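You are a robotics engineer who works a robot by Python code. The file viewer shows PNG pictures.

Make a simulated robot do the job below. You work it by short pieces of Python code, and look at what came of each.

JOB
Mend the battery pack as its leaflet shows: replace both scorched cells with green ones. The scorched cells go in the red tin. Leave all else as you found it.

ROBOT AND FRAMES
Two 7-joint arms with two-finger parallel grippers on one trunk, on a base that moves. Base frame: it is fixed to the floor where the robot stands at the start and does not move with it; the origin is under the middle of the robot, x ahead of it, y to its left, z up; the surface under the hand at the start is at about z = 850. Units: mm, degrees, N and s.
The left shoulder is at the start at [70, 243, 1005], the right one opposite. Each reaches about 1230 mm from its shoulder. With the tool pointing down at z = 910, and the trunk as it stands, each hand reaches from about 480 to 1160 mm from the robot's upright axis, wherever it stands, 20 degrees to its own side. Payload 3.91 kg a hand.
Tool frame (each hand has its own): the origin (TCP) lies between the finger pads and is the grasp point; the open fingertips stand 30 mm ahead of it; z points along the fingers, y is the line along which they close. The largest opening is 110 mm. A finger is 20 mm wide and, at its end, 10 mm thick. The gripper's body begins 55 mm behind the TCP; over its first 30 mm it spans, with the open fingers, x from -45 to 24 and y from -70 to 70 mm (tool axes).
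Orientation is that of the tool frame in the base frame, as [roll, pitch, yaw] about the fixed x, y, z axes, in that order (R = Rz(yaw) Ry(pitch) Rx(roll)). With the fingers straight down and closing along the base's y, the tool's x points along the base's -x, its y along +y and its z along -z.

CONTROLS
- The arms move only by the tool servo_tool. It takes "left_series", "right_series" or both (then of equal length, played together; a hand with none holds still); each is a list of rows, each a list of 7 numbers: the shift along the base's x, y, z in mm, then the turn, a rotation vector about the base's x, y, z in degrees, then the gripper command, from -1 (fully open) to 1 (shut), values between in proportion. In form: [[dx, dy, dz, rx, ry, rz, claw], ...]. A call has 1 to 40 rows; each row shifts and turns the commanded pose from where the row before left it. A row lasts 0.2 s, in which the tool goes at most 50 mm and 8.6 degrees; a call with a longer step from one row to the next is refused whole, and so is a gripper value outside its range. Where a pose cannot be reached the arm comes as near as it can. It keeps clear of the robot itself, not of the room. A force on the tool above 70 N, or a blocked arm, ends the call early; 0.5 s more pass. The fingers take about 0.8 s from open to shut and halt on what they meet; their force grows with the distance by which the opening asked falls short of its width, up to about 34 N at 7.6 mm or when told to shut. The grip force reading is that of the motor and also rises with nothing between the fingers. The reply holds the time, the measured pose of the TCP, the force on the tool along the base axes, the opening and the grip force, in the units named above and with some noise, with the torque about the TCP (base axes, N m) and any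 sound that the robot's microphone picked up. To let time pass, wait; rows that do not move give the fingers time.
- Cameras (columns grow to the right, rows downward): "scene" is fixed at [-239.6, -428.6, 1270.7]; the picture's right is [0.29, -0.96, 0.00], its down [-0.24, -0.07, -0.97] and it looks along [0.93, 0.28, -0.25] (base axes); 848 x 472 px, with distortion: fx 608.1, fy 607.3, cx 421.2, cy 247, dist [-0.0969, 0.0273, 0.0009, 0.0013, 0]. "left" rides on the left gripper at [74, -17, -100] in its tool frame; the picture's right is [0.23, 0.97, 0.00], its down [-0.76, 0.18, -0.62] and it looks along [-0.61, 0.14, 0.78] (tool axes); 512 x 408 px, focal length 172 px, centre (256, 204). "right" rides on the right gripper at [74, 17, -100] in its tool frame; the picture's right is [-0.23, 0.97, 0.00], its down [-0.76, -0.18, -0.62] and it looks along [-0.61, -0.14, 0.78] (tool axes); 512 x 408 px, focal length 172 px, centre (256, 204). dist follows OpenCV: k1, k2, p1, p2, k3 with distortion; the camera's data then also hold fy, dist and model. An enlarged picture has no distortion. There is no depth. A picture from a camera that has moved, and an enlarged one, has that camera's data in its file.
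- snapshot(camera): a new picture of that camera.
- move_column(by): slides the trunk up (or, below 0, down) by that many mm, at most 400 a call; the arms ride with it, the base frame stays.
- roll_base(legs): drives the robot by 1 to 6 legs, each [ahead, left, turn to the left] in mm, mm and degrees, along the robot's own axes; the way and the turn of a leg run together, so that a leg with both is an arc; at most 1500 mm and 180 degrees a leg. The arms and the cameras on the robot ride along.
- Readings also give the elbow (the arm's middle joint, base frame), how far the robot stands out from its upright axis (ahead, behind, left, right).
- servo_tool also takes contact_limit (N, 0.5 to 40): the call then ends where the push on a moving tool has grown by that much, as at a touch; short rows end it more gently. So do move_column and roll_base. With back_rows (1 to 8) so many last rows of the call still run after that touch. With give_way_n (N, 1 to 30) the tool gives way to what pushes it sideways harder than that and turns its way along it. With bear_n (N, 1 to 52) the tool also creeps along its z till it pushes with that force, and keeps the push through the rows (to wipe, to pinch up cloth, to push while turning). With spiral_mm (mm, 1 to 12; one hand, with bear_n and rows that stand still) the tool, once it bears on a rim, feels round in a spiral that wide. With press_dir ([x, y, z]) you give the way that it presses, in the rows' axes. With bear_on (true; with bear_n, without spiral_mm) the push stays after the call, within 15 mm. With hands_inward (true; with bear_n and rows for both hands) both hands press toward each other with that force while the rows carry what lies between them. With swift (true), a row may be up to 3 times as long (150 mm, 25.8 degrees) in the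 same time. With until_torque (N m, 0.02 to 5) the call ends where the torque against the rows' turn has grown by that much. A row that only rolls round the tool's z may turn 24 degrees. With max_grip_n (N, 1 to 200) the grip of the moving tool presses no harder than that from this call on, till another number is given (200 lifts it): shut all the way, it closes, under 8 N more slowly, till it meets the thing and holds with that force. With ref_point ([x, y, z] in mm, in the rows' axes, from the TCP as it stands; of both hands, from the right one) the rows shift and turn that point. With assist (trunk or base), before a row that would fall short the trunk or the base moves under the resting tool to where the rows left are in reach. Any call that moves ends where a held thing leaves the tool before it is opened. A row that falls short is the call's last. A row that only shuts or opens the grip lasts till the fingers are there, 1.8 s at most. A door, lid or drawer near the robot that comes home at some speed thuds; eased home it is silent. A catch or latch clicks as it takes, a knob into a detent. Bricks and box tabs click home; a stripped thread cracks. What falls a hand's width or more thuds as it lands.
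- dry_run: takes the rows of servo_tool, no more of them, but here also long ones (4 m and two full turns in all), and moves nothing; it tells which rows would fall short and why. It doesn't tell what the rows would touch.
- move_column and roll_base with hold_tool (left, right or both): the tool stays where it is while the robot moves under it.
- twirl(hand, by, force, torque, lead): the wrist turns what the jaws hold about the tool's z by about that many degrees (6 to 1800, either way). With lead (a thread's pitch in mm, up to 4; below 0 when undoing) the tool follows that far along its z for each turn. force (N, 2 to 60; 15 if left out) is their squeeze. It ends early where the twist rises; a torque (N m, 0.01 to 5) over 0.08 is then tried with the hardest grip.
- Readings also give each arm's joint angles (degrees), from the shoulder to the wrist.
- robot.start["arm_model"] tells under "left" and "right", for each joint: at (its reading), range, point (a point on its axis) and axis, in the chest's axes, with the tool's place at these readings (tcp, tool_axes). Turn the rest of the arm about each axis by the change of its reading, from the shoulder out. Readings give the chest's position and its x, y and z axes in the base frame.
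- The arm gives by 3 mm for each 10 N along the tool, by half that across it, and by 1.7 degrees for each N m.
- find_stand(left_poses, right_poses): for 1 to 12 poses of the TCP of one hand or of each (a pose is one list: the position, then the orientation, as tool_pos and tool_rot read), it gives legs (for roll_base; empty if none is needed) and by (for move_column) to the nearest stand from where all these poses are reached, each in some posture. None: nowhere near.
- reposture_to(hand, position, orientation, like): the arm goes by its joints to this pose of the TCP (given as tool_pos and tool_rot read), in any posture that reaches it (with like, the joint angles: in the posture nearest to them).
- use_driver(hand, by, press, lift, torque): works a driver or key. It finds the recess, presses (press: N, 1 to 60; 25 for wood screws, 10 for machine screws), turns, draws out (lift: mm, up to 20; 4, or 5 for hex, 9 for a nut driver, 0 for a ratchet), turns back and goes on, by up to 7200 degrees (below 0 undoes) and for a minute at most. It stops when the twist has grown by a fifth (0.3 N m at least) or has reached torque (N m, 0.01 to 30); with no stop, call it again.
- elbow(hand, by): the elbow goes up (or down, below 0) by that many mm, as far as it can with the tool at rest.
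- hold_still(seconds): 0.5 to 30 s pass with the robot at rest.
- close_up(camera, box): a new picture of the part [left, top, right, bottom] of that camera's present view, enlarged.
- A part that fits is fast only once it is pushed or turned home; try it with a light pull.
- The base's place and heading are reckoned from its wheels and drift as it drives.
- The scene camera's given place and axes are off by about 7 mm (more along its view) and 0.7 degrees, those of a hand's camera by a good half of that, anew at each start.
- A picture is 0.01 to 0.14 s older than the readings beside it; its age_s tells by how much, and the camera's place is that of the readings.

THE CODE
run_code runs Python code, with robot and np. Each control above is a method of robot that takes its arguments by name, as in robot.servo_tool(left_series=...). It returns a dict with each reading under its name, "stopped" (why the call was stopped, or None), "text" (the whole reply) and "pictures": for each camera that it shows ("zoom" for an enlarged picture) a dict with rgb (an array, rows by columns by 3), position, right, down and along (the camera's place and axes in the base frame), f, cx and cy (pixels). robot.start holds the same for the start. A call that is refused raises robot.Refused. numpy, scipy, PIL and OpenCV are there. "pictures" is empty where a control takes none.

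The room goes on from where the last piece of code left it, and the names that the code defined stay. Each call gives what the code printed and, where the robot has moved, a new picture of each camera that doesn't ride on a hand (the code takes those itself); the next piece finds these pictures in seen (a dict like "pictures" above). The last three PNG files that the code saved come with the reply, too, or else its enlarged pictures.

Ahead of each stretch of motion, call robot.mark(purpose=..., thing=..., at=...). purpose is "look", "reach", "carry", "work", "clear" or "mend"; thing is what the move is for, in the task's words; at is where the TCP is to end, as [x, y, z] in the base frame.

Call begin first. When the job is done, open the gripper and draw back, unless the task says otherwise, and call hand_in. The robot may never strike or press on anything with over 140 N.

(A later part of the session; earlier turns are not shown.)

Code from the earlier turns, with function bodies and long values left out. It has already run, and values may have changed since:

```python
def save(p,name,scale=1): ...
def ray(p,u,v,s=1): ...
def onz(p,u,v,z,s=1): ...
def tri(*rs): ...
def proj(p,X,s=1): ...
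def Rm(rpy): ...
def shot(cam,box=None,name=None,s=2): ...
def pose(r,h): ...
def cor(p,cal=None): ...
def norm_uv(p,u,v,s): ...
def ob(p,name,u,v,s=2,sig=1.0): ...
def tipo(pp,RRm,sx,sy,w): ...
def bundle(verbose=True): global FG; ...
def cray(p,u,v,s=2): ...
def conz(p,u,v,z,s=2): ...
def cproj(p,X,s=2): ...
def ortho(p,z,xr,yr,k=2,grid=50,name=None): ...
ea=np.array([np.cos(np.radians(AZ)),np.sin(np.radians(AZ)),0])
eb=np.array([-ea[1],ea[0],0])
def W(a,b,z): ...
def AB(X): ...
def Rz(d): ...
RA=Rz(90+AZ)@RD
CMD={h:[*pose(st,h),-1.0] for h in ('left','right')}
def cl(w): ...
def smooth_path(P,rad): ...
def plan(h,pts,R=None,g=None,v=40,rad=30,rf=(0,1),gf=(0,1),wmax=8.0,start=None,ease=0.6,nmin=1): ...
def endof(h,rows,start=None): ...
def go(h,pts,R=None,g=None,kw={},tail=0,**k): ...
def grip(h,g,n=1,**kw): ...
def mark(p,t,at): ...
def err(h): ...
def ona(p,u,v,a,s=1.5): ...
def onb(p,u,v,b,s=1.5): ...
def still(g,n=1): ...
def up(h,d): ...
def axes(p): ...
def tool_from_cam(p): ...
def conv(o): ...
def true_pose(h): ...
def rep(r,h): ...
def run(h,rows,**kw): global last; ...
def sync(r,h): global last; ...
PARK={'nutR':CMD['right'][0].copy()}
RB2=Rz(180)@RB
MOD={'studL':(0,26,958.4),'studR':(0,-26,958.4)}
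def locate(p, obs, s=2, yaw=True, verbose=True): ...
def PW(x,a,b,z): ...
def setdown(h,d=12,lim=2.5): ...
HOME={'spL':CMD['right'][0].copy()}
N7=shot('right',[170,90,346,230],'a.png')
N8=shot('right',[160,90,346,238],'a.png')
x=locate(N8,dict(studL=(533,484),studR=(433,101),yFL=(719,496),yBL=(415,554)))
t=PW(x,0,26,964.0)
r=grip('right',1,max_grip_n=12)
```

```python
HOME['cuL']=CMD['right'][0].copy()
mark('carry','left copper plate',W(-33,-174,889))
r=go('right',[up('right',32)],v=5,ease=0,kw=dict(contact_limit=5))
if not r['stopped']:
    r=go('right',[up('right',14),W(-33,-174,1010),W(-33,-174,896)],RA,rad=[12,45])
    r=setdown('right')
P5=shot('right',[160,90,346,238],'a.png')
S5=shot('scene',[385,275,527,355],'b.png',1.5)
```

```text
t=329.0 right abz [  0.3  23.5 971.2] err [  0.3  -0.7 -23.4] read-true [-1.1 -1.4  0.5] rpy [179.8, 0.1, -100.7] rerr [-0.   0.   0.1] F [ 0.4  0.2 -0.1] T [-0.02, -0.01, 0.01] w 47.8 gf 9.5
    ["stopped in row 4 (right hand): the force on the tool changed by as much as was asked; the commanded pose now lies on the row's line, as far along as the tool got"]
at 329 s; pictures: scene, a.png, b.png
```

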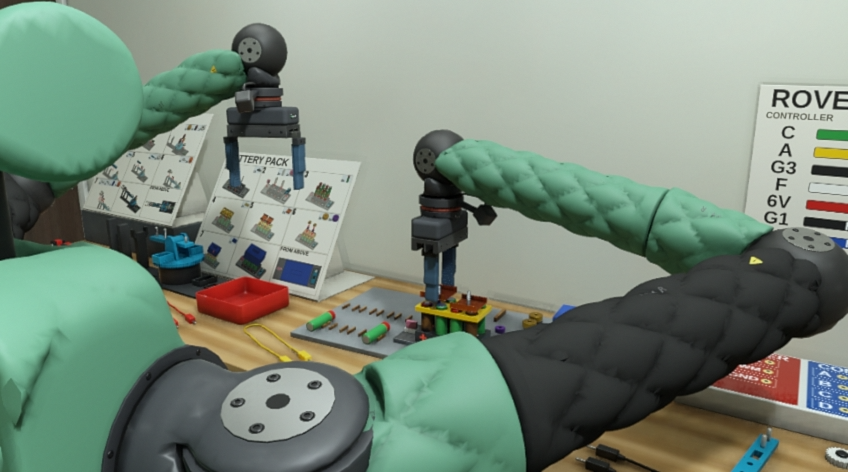

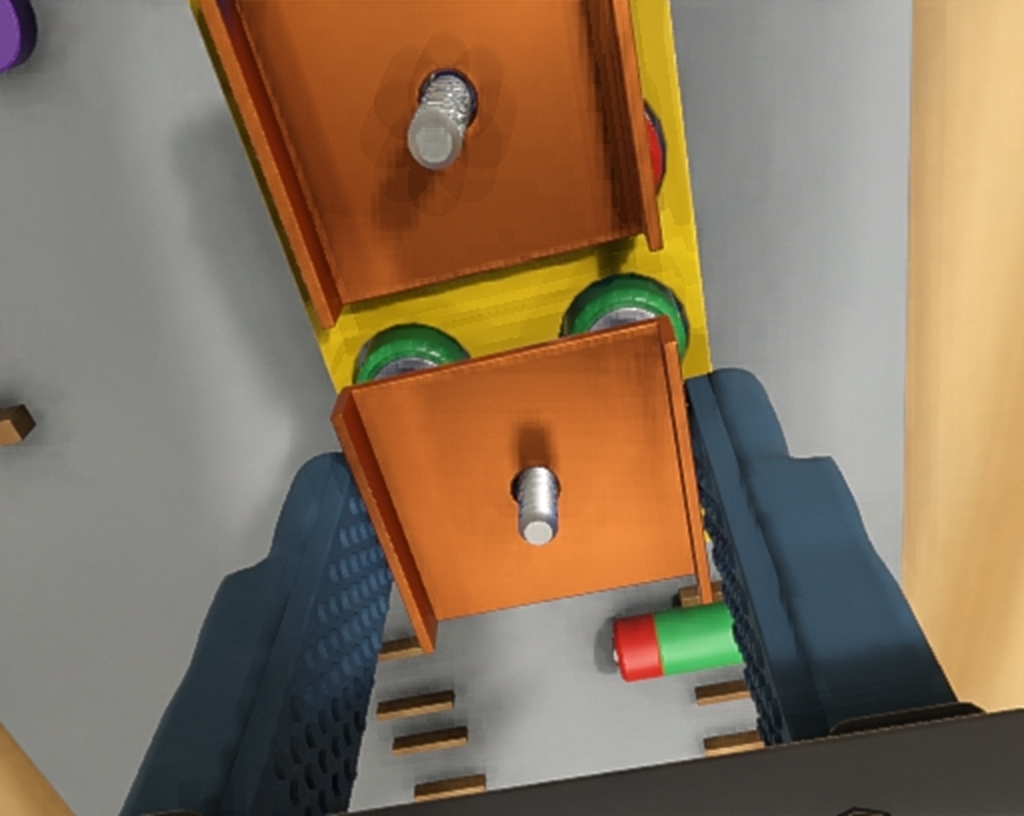

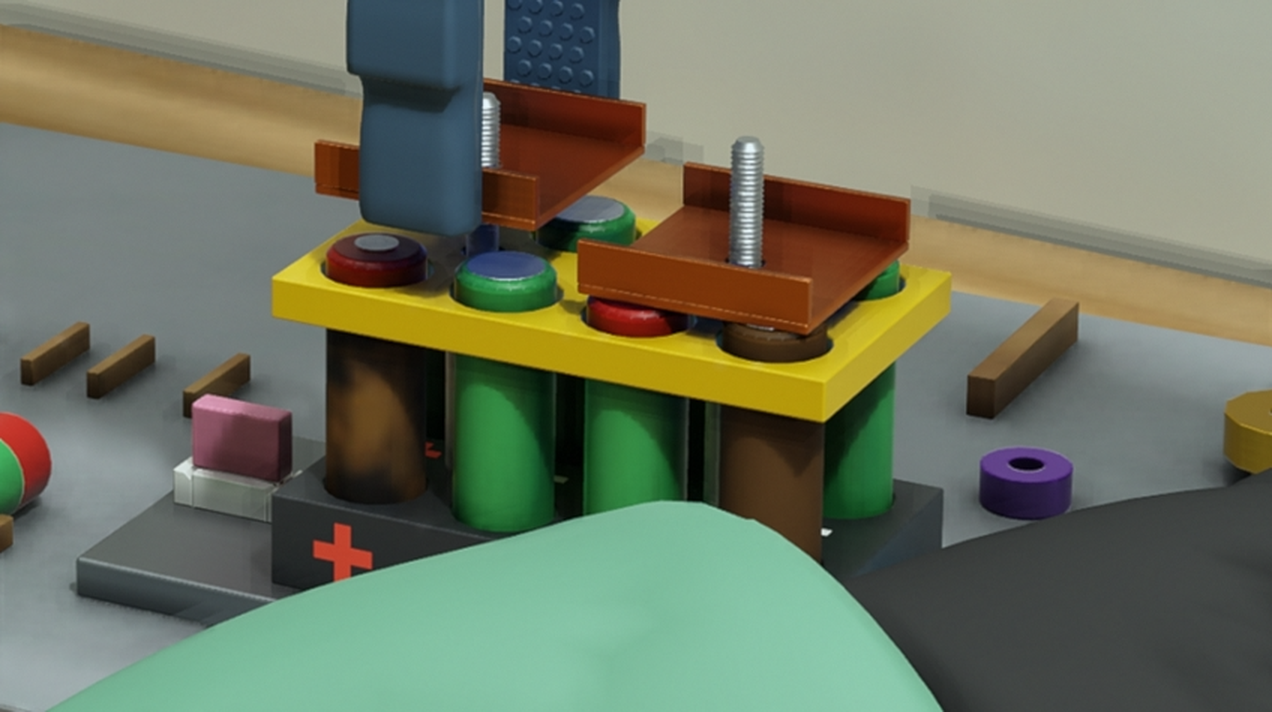

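```python
r=go('right',[up('right',23)-0.4*ea],v=5,ease=0,kw=dict(contact_limit=6))
if not r['stopped']:
    r=go('right',[up('right',14),W(-33,-174,1010),W(-33,-174,896)],RA,rad=[12,45])
    r=setdown('right')
P5=shot('right',[160,90,346,238],'a.png')
S5=shot('scene',[385,275,527,355],'b.png',1.5)
```

```text
t=330.4 right abz [  1.9  24.3 994. ] err [ 1.9  0.8 -0.2] read-true [-1.7 -2.3  1. ] rpy [179.8, 0.1, -100.7] rerr [ 0.  -0.1 -0.1] F [ 0.6  0.3 -0.1] T [-0.01, 0.03, -0.01] w 47.8 gf 10.2
t=333.4 right abz [ -35.3 -174.2  897.6] err [-2.3 -0.2  1.6] read-true [-0.1 -1.2  1. ] rpy [-179.9, -0.2, -100.8] rerr [-0.2 -0.  -0. ] F [ 0.6 -1.  -1.2] T [-0.04, 0.03, 0.05] w 47.8 gf 9.7
t=334.9 right abz [ -37.1 -174.6  890.7] err [-1.8 -0.4  5.1] read-true [ 1.5 -1.7  0.2] rpy [-180.0, -0.1, -100.7] rerr [0.1 0.1 0.1] F [ 0.1 -0.3 -0.6] T [0.01, -0.04, 0.02] w 47.8 gf 9.3
    ["stopped in row 5 (right hand): the force on the tool changed by as much as was asked; the commanded pose now lies on the row's line, as far along as the tool got"]
at 335 s; pictures: scene, a.png, b.png
```

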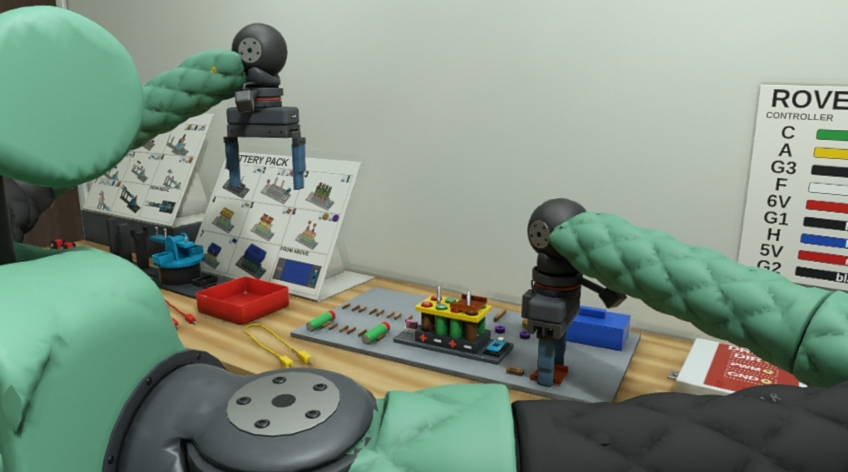

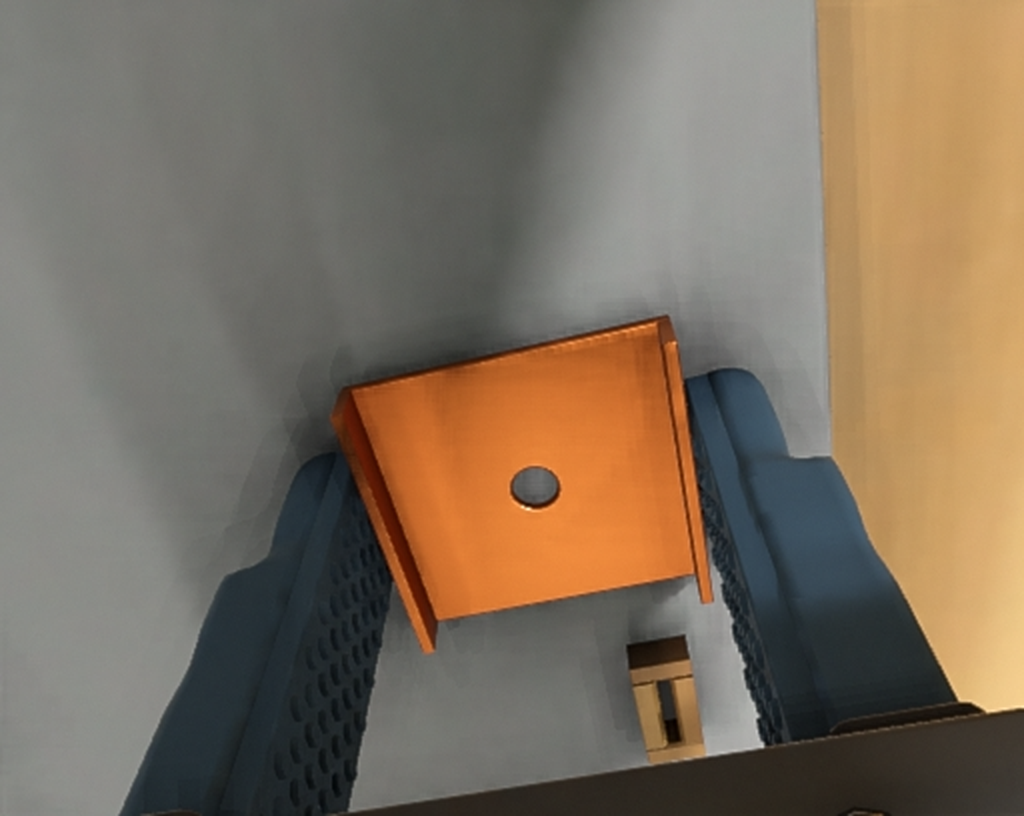

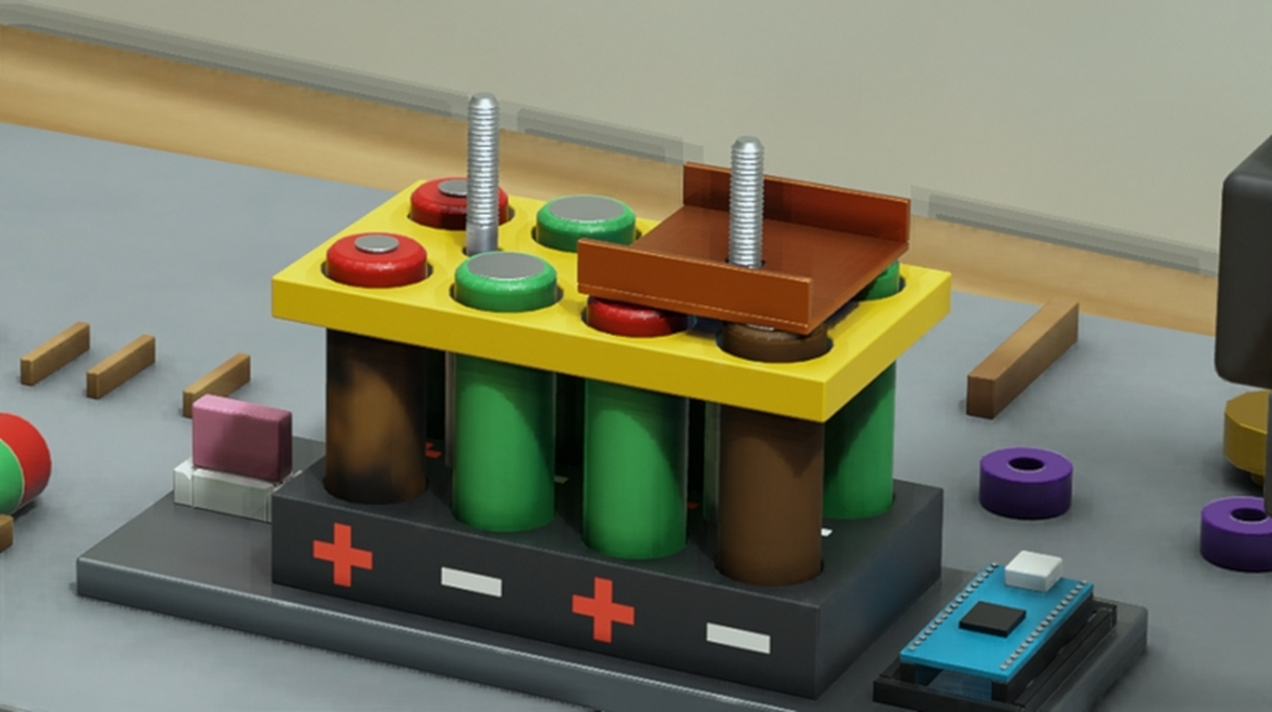

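```python
PARK['cuL']=CMD['right'][0].copy()
mark('clear','left copper plate',up('right',30))
grip('right',cl(62))
P5=shot('right',[160,90,346,238])
mark('reach','right copper plate',W(0,-26,964))
r=go('right',[up('right',122),W(0,-26.5,1012),W(0,-26.5,980)],RA,rad=[55,22])
N9=shot('right',[160,60,346,238],'a.png')
```

```text
t=335.5 right abz [ -35.8 -175.5  890.9] err [ 1.2 -0.8  0.2] read-true [ 0.7  0.3 -0.5] rpy [-180.0, -0.1, -100.7] rerr [ 0.1 -0.   0.1] F [-0.1  0.1 -0.5] T [0.01, 0.03, 0.02] w 61.6 gf 0.0
t=338.2 right abz [  0.9 -26.3 978.7] err [ 0.9  0.2 -1.3] read-true [-0.8  0.5 -0.5] rpy [-179.8, 0.0, -101.2] rerr [-0.  -0.3 -0.4] F [-0.3 -1.   0.4] T [-0.03, 0.01, 0.03] w 61.6 gf 0.0
at 338 s; pictures: scene, a.png
```

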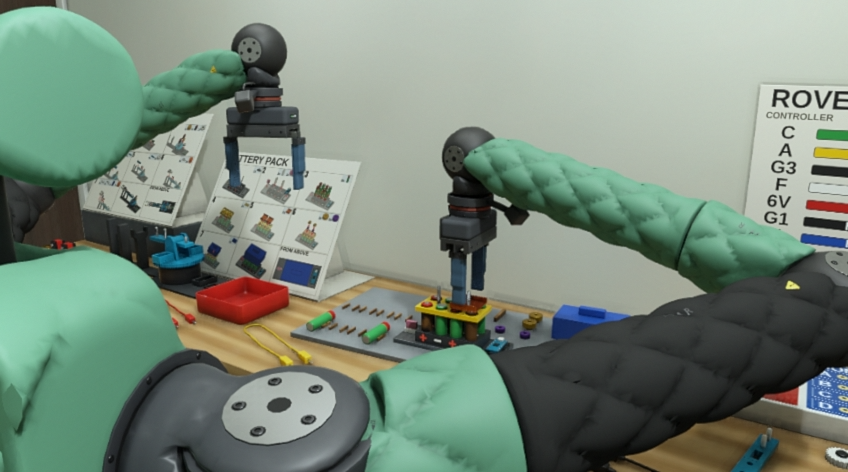

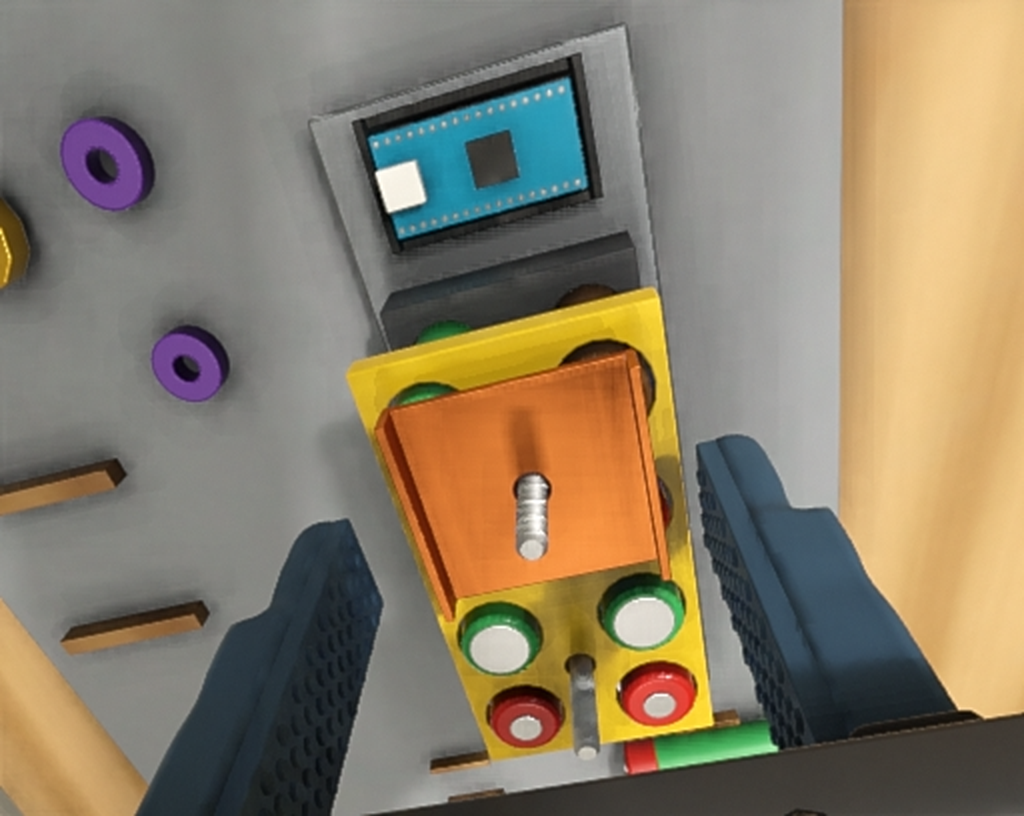

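```python
x=locate(N9,dict(studR=(532,550),studL=(587,752),chip=(492,159),bFR=(624,24),bBR=(310,121),yFR=(659,296),yBR=(346,375),yBL=(491,760),kFR=(635,247)))
print('cells',[AB(conz(N9,*uv,933.6+x[2])-x[0]*ea-x[1]*eb) for uv in ((498,648),(642,621),(525,728),(659,705))])
t=PW(x,0,-26,964.6)
r=go('right',[t],RA,v=7,tail=1)
r=grip('right',1,max_grip_n=12)
G4=shot('right',[160,90,346,238],'b.png')
HOME['cuR']=CMD['right'][0].copy()
if 46<r['right_width']<50:
    mark('carry','right copper plate',W(-33,-232,890))
    r=go('right',[up('right',32)],v=5,ease=0,kw=dict(contact_limit=7))
    if not r['stopped']:
        r=go('right',[up('right',14),W(-34,-232,1010),W(-34,-232,897)],RA,rad=[12,45])
        r=setdown('right')
P6=shot('right',[160,90,346,238],'a.png')
S6=shot('scene',[385,275,527,355],'c.png',1.5)
```

```text
pack shift [0.39, -1.87, 0.05, -0.2] res px {'studR': [0.0, -1.0], 'studL': [-0.0, 0.0], 'chip': [2.0, -0.0], 'bFR': [2.0, 1.0], 'bBR': [-2.0, 0.0], 'yFR': [-1.0, 1.0], 'yBR': [-0.0, -1.0], 'yBL': [2.0, 1.0], 'kFR': [-4.0, -1.0]}
tool in pack frame [  0.6 -24.4 978.7]
cells [array([ 17.2,  12.4, 933.6]), array([-16.7,  12.5, 933.6]), array([ 17.2,  38.9, 933.6]), array([-17. ,  39. , 933.6])]
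t=339.3 right abz [ -0.4 -26.9 964.6] err [-0.7  0.9 -0. ] read-true [ 1.5 -3.1  0.6] rpy [-179.6, 0.2, -100.8] rerr [ 0.  -0.3  0.1] F [ 0.1 -0.2 -0.5] T [-0.03, 0.02, 0.0] w 61.6 gf 0.1
t=340.8 right abz [  1.5 -26.1 963. ] err [ 1.9  0.9 -1.7] read-true [-0.4 -3.6  2.7] rpy [179.9, 0.0, -100.7] rerr [-0.   0.4 -0.1] F [-0.3 -0.1  0. ] T [-0.01, 0.03, -0.02] w 47.8 gf 10.8
t=342.6 right abz [  1.5 -27.6 995. ] err [ 0.  -1.5  0.1] read-true [-0.4 -1.3  1.7] rpy [179.9, 0.0, -100.7] rerr [ 0.1 -0.  -0. ] F [ 0.4 -0.4 -0.8] T [0.01, 0.0, 0.01] w 47.8 gf 10.1
t=345.6 right abz [ -35.4 -230.9  897.3] err [-1.4  1.1  0.3] read-true [ 1.5 -1.9  0.5] rpy [179.9, 0.0, -100.7] rerr [-0.   0.1  0.1] F [ 0.   0.3 -0.8] T [0.0, -0.01, 0.02] w 47.8 gf 9.9
t=347.1 right abz [ -35.2 -230.9  890.7] err [0.2 0.1 5.3] read-true [ 1.2 -1.9  0.9] rpy [179.9, 0.1, -100.7] rerr [ 0.  -0.  -0.1] F [ 0.4 -0.5  0. ] T [0.0, 0.0, 0.01] w 47.8 gf 10.4
    ["stopped in row 5 (right hand): the force on the tool changed by as much as was asked; the commanded pose now lies on the row's line, as far along as the tool got"]
at 347 s; pictures: scene, b.png, a.png, c.png
```

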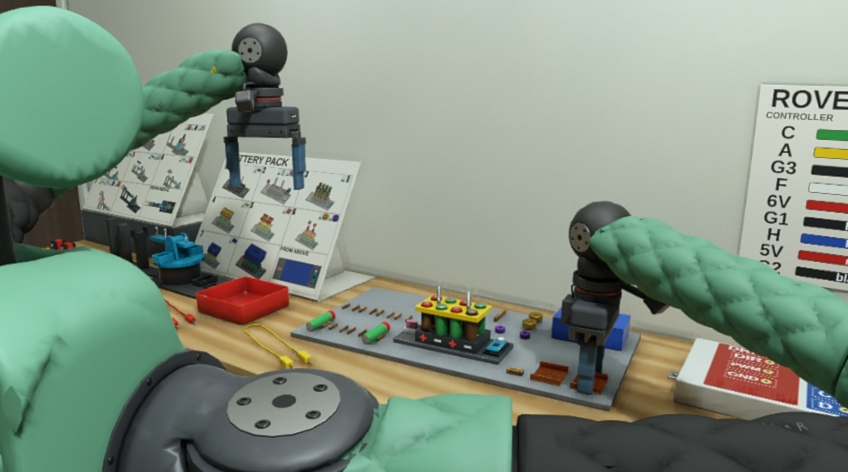

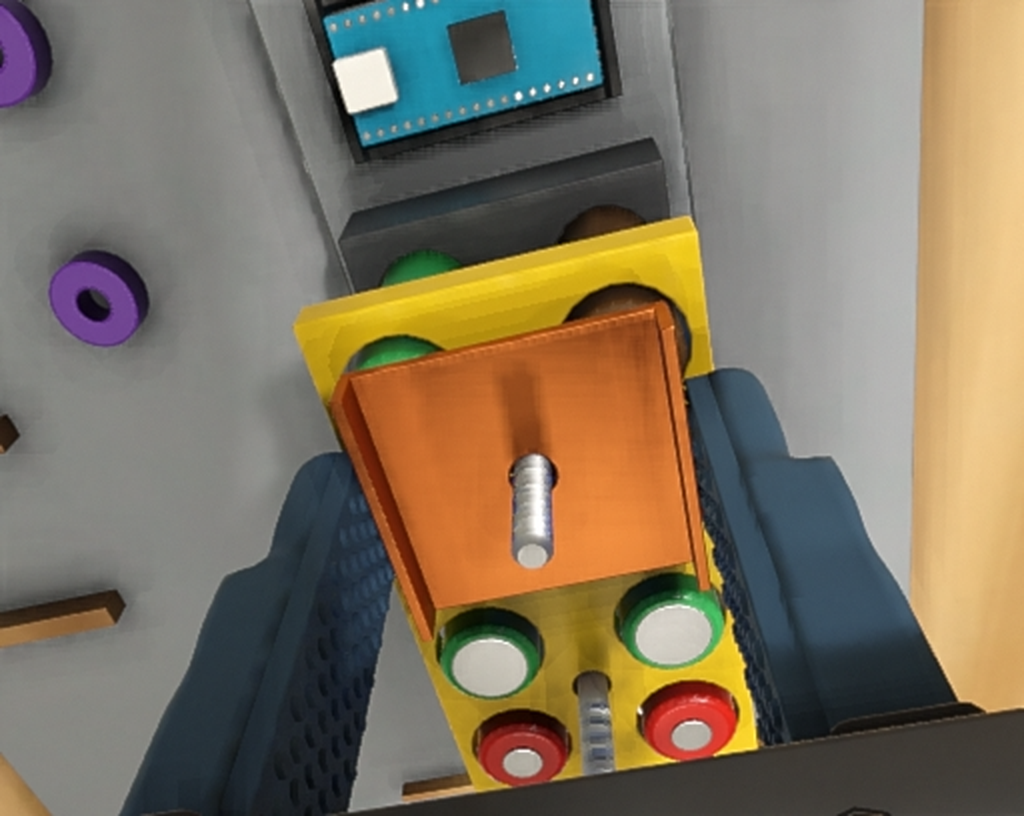

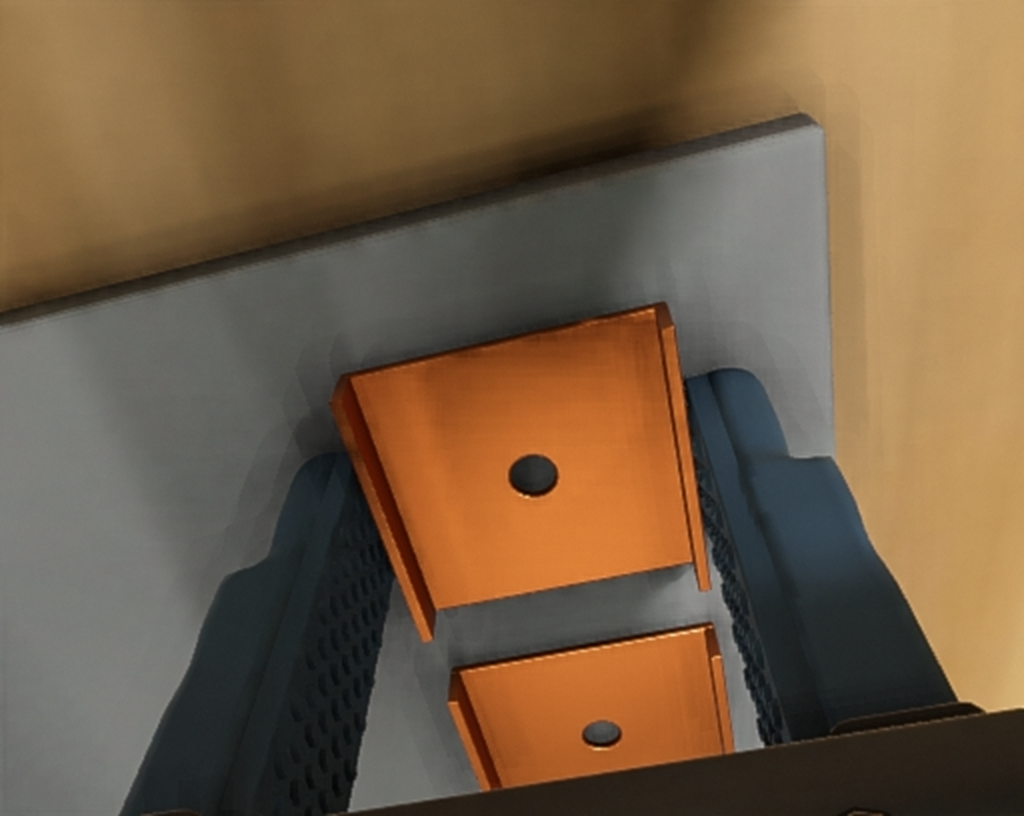

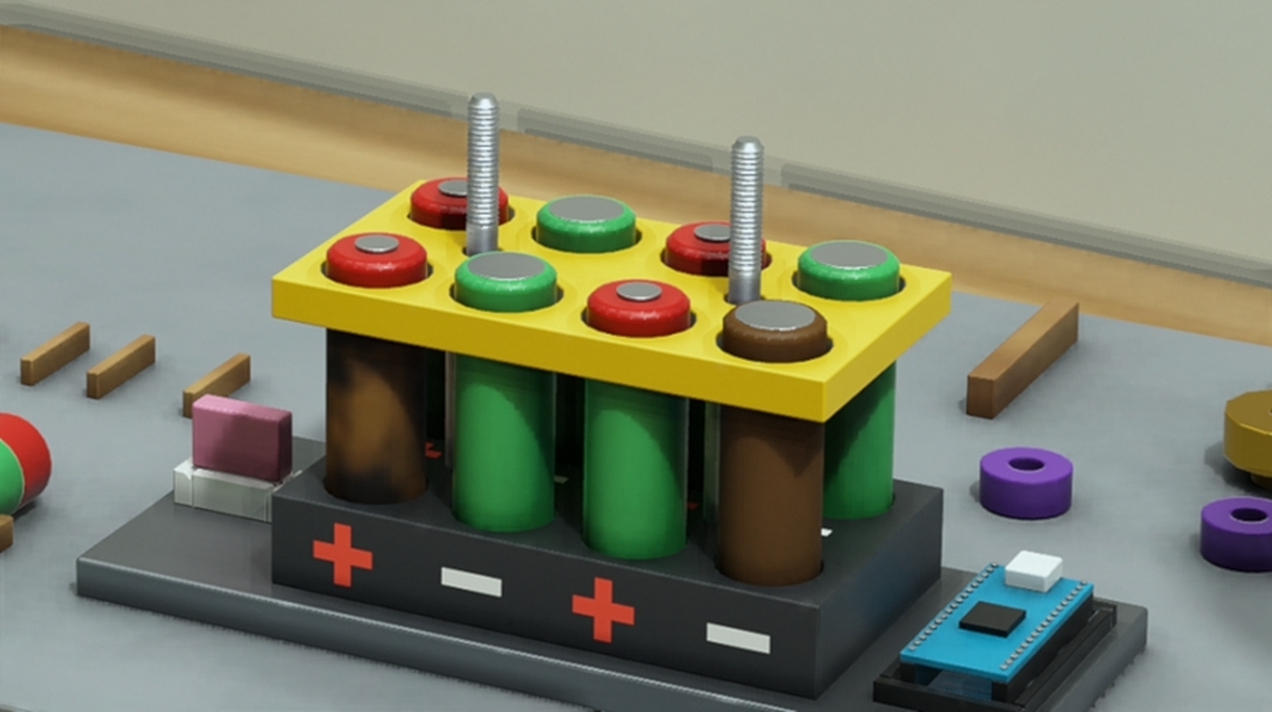

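```python
PARK['cuR']=CMD['right'][0].copy()
mark('clear','right copper plate',up('right',30))
grip('right',cl(62))
P6=shot('right',[160,90,346,238])
mark('reach','yellow holder plate',W(0,0,951))
r=go('right',[up('right',122),W(0,-1,1012),W(0,-1,968)],RA,cl(74),rad=[55,25],gf=(0.3,0.7))
N10=shot('right',[160,60,346,238],'a.png')
```

```text
t=347.7 right abz [ -35.5 -231.2  890.9] err [-0.4 -0.3  0.2] read-true [ 1.3 -1.8  0.9] rpy [179.9, 0.1, -100.7] rerr [ 0.   0.1 -0. ] F [-0.1 -0.1 -0. ] T [0.0, 0.03, 0.01] w 61.9 gf 0.1
t=351.1 right abz [ -0.2  -1.3 967.5] err [-0.2 -0.3 -0.5] read-true [-0.4 -1.5 -0.9] rpy [-179.6, -0.2, -100.9] rerr [-0.2 -0.2 -0. ] F [-0.1  0.6  1.6] T [0.03, 0.03, 0.0] w 73.6 gf 0.1
at 351 s; pictures: scene, a.png
```

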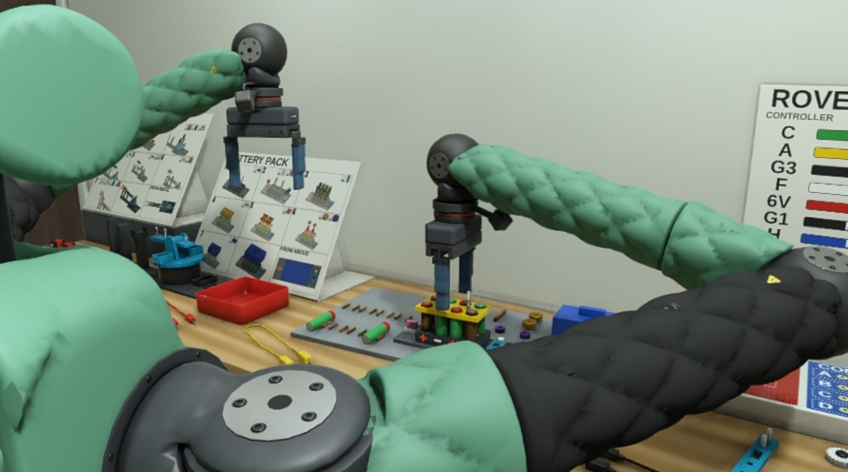

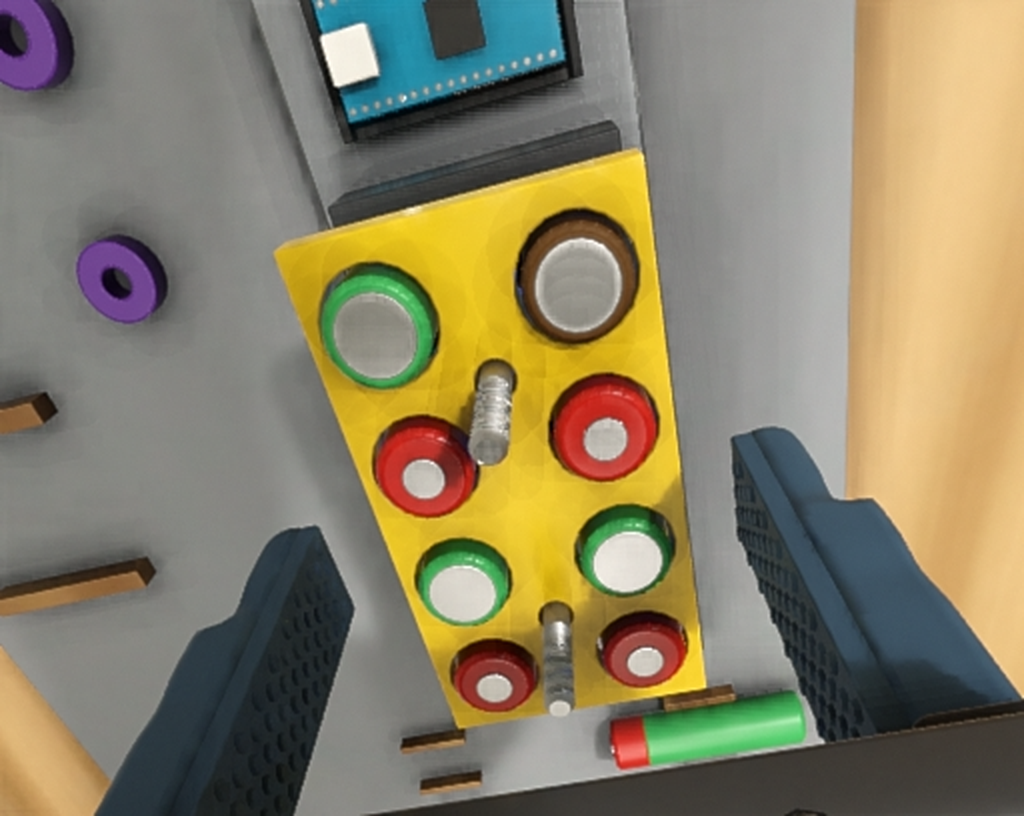

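```python
for i,b_ in enumerate((39,13,-13,-39)):
    MOD[f'F{i+1}']=(-17,b_,933.6); MOD[f'B{i+1}']=(17,b_,933.6)
x=locate(N10,dict(studR=(487,447),studL=(560,709),yFR=(642,153),yBR=(275,253),yBL=(458,727),F4=(577,285),B4=(375,336),F3=(605,438),B3=(423,479),F2=(625,562),B2=(462,594),F1=(645,662),B1=(493,688)))
t=PW(x,0,0,951.3)
r=go('right',[t],Rz(x[3])@RA,v=7,tail=1)
r=grip('right',1,max_grip_n=15)
G5=shot('right',[160,60,346,238],'a.png')
G5s=shot('scene',[385,265,527,345],'b.png',1.5)
```

```text
pack shift [0.32, -1.21, -0.09, -0.26] res px {'studR': [1.0, 3.0], 'studL': [-1.0, -2.0], 'yFR': [-1.0, -1.0], 'yBR': [-2.0, -2.0], 'yBL': [1.0, 1.0], 'F4': [1.0, 2.0], 'B4': [-0.0, 1.0], 'F3': [-0.0, 2.0], 'B3': [-0.0, -0.0], 'F2': [1.0, -0.0], 'B2': [-0.0, -1.0], 'F1': [-1.0, -1.0], 'B1': [0.0, -0.0]}
tool in pack frame [ -0.5  -0.1 967.6]
t=352.2 right abz [  1.3  -0.5 951.1] err [ 1.   0.7 -0.1] read-true [-0.7 -1.5 -0.4] rpy [180.0, 0.2, -100.8] rerr [0.2 0.  0.2] F [0.2 0.4 0.2] T [-0.03, 0.02, -0.01] w 73.6 gf 0.1
t=353.8 right abz [  0.9  -1.  951.5] err [-0.4 -0.5  0.3] read-true [-0.7 -1.6 -0.5] rpy [179.9, 0.2, -100.8] rerr [-0.   0.1  0. ] F [-0.2 -0.2  0.1] T [0.03, -0.01, 0.0] w 59.7 gf 13.9
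at 354 s; pictures: scene, a.png, b.png
```

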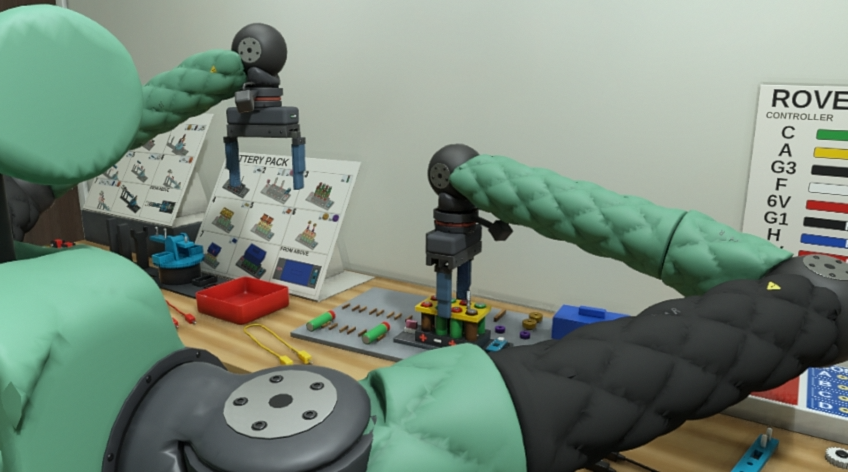

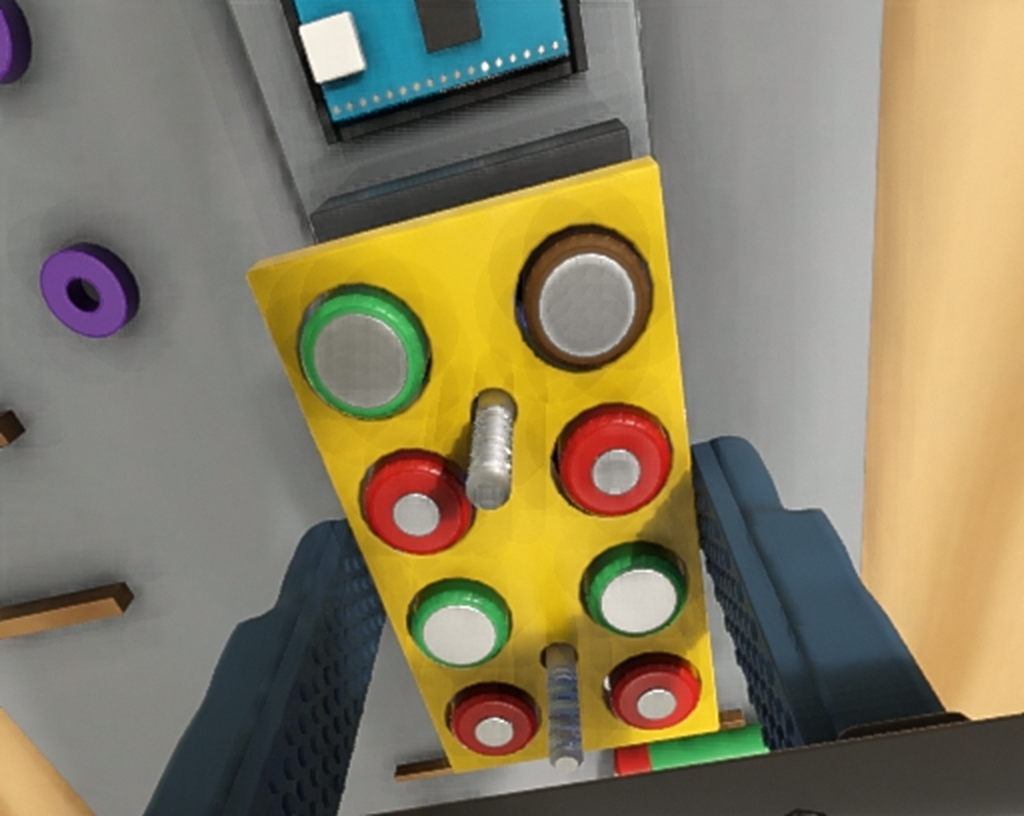

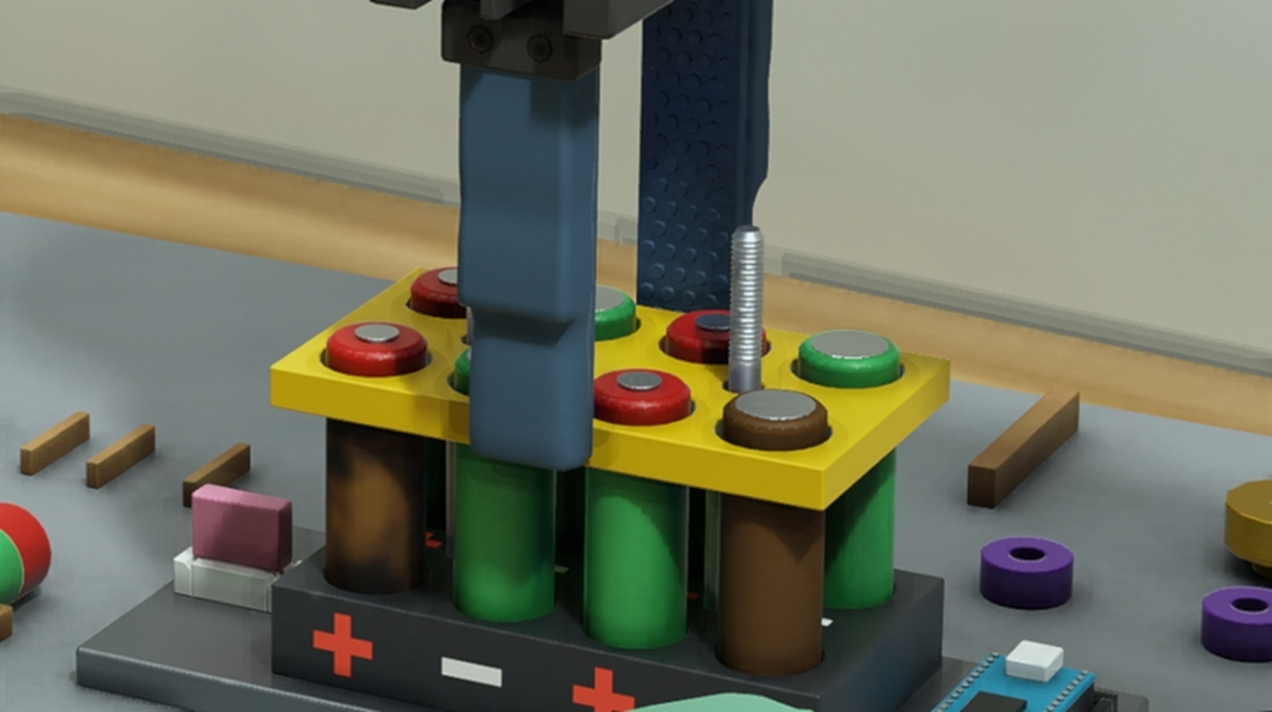

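```python
HOME['y']=CMD['right'][0].copy()
mark('carry','yellow holder plate',W(42,-197,891))
r=go('right',[up('right',44)],v=5,ease=0,kw=dict(contact_limit=7))
Y1=shot('right',[160,60,346,238],'b.png')
Y1s=shot('scene',[385,255,527,335],'c.png',1.5)
if not r['stopped']:
    r=go('right',[up('right',12),W(42,-197,1008),W(42,-197,898)],RA,rad=[10,45])
    r=setdown('right')
P7=shot('right',[160,60,346,238],'a.png')
S7=shot('scene',[385,275,527,355],'c.png',1.5)
```

```text
t=356.1 right abz [  1.4  -1.8 995.9] err [ 0.5 -0.8  0.4] read-true [ 0.2  0.4 -0.2] rpy [179.9, 0.2, -100.8] rerr [-0.  -0.1  0.1] F [ 0.1  0.4 -0.6] T [0.02, 0.04, -0.03] w 59.7 gf 13.1
t=358.9 right abz [  41.3 -196.6  897.2] err [-0.7  0.4 -0.8] read-true [-1.5 -3.2  1.4] rpy [-180.0, -0.1, -100.9] rerr [-0.2 -0.   0.1] F [-0.3  0.3 -0.8] T [0.0, 0.01, -0.01] w 59.7 gf 13.4
t=360.4 right abz [  41.2 -197.   892. ] err [-0.1 -0.4  6.7] read-true [ 0.4 -1.1  0.6] rpy [-180.0, 0.0, -100.9] rerr [ 0.1  0.  -0.1] F [ 0.5 -0.4  0.7] T [0.02, 0.03, 0.02] w 59.7 gf 13.2
    ["stopped in row 5 (right hand): the force on the tool changed by as much as was asked; the commanded pose now lies on the row's line, as far along as the tool got"]
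at 360 s; pictures: scene, b.png, a.png, c.png
```

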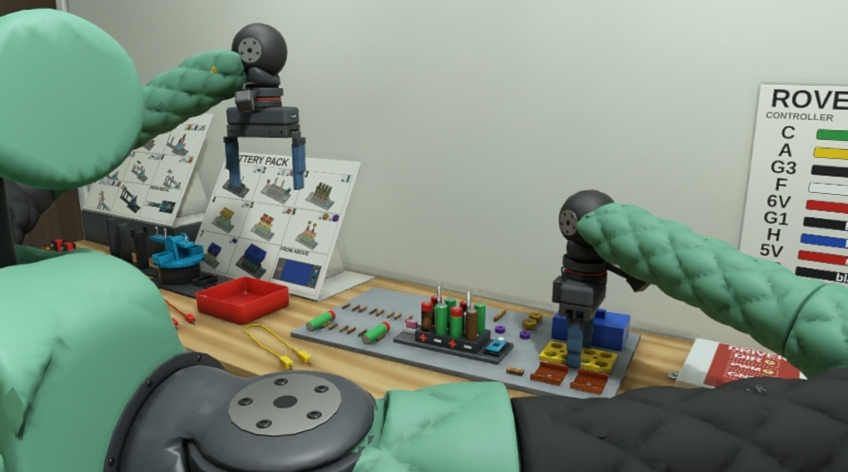

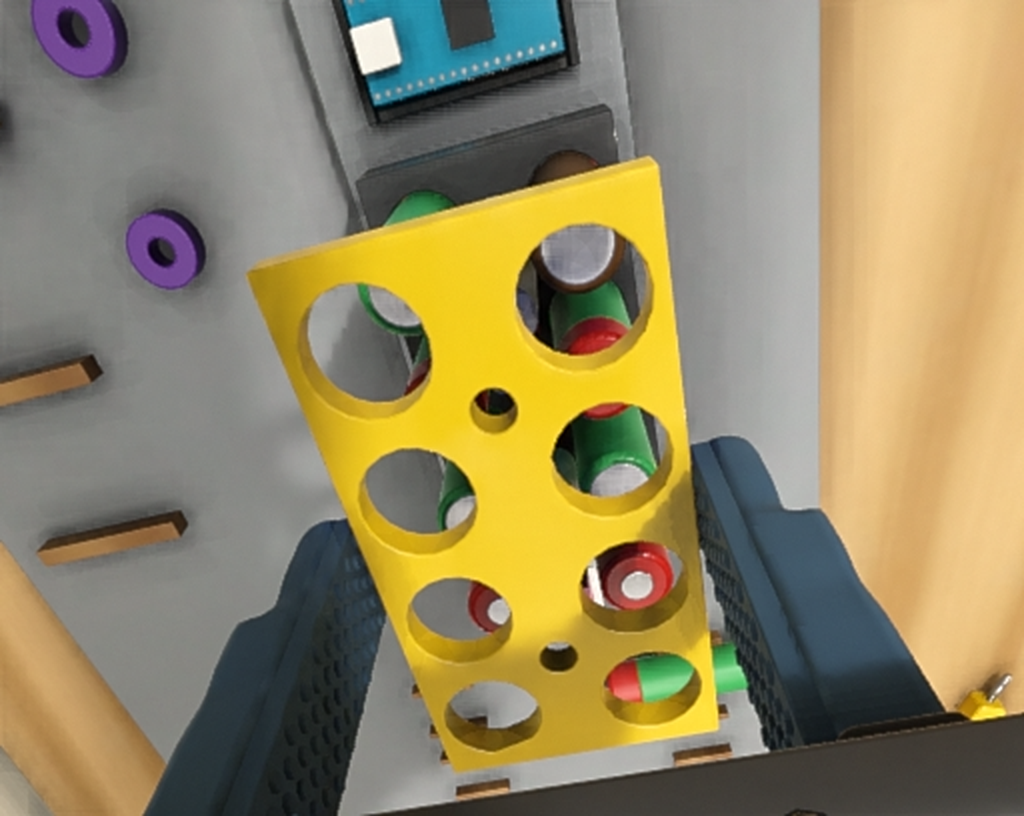

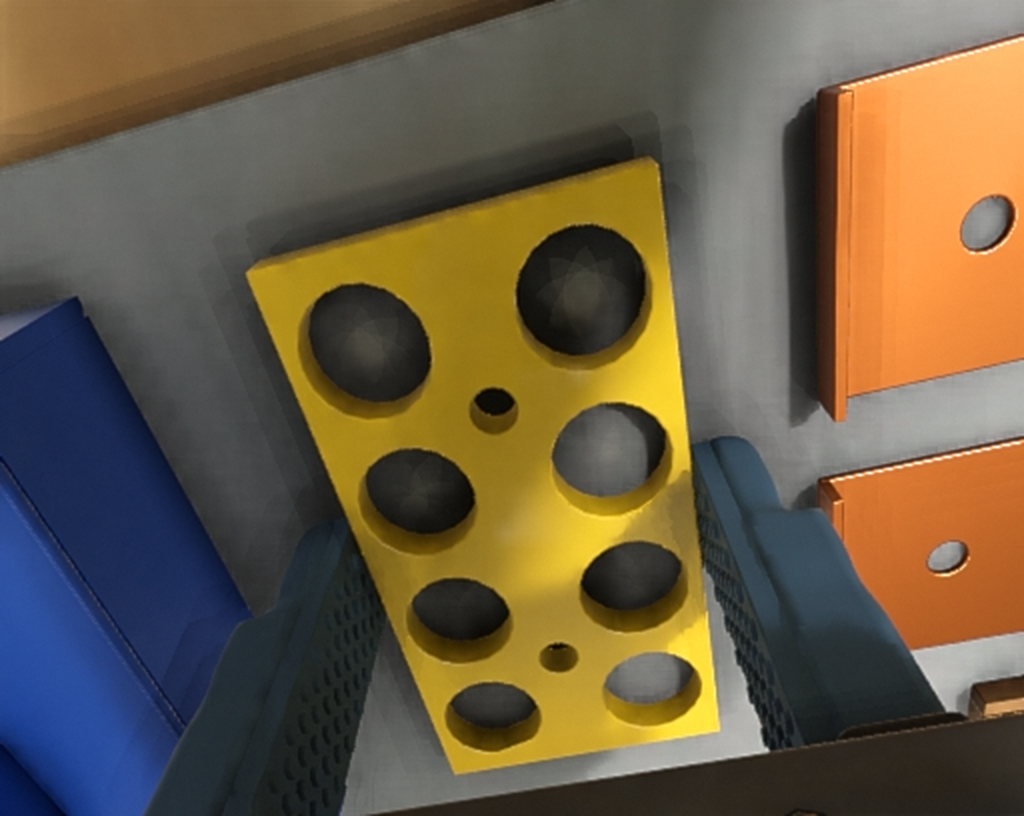

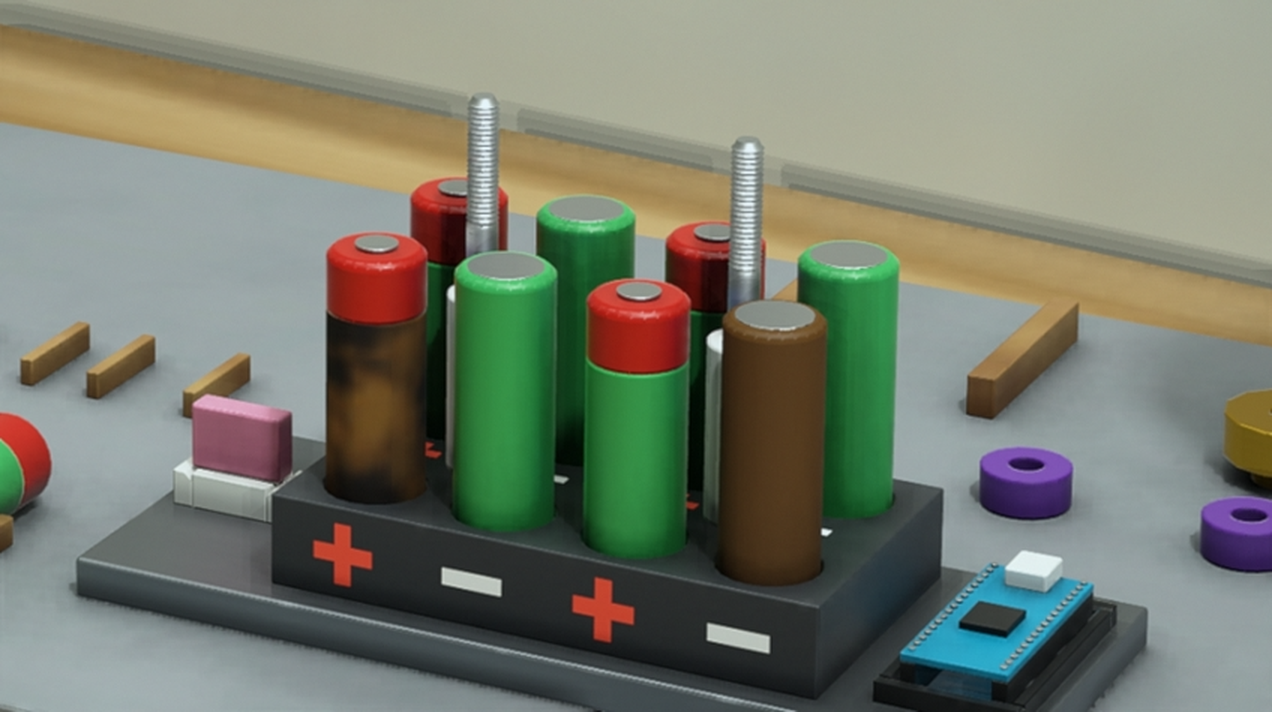

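```python
PARK['y']=CMD['right'][0].copy()
mark('clear','yellow holder plate',up('right',90))
grip('right',cl(72))
P7=shot('right',[160,60,346,238])
r=go('right',[up('right',90)],v=30)
TL=shot('left',[245,105,360,205],'a.png')
TS=shot('scene',[180,262,322,342],'b.png',1.5)
GL=shot('left',[130,55,240,143],'c.png')
```

```text
t=361.1 right abz [  40.8 -197.3  892.1] err [-0.4 -0.3  0.1] read-true [ 0.5 -1.1  0.6] rpy [179.9, 0.0, -100.9] rerr [ 0.  0. -0.] F [-0.2 -0.1  0.2] T [0.0, -0.03, -0.02] w 71.8 gf 0.1
t=362.5 right abz [  41.5 -195.8  981.9] err [ 0.7  1.6 -0.2] read-true [-0.7 -2.4 -0.6] rpy [179.9, 0.0, -100.9] rerr [0.1 0.  0. ] F [-0.1 -0.7  0.1] T [0.0, 0.02, 0.04] w 71.8 gf 0.1
at 363 s; pictures: scene, a.png, b.png, c.png
```

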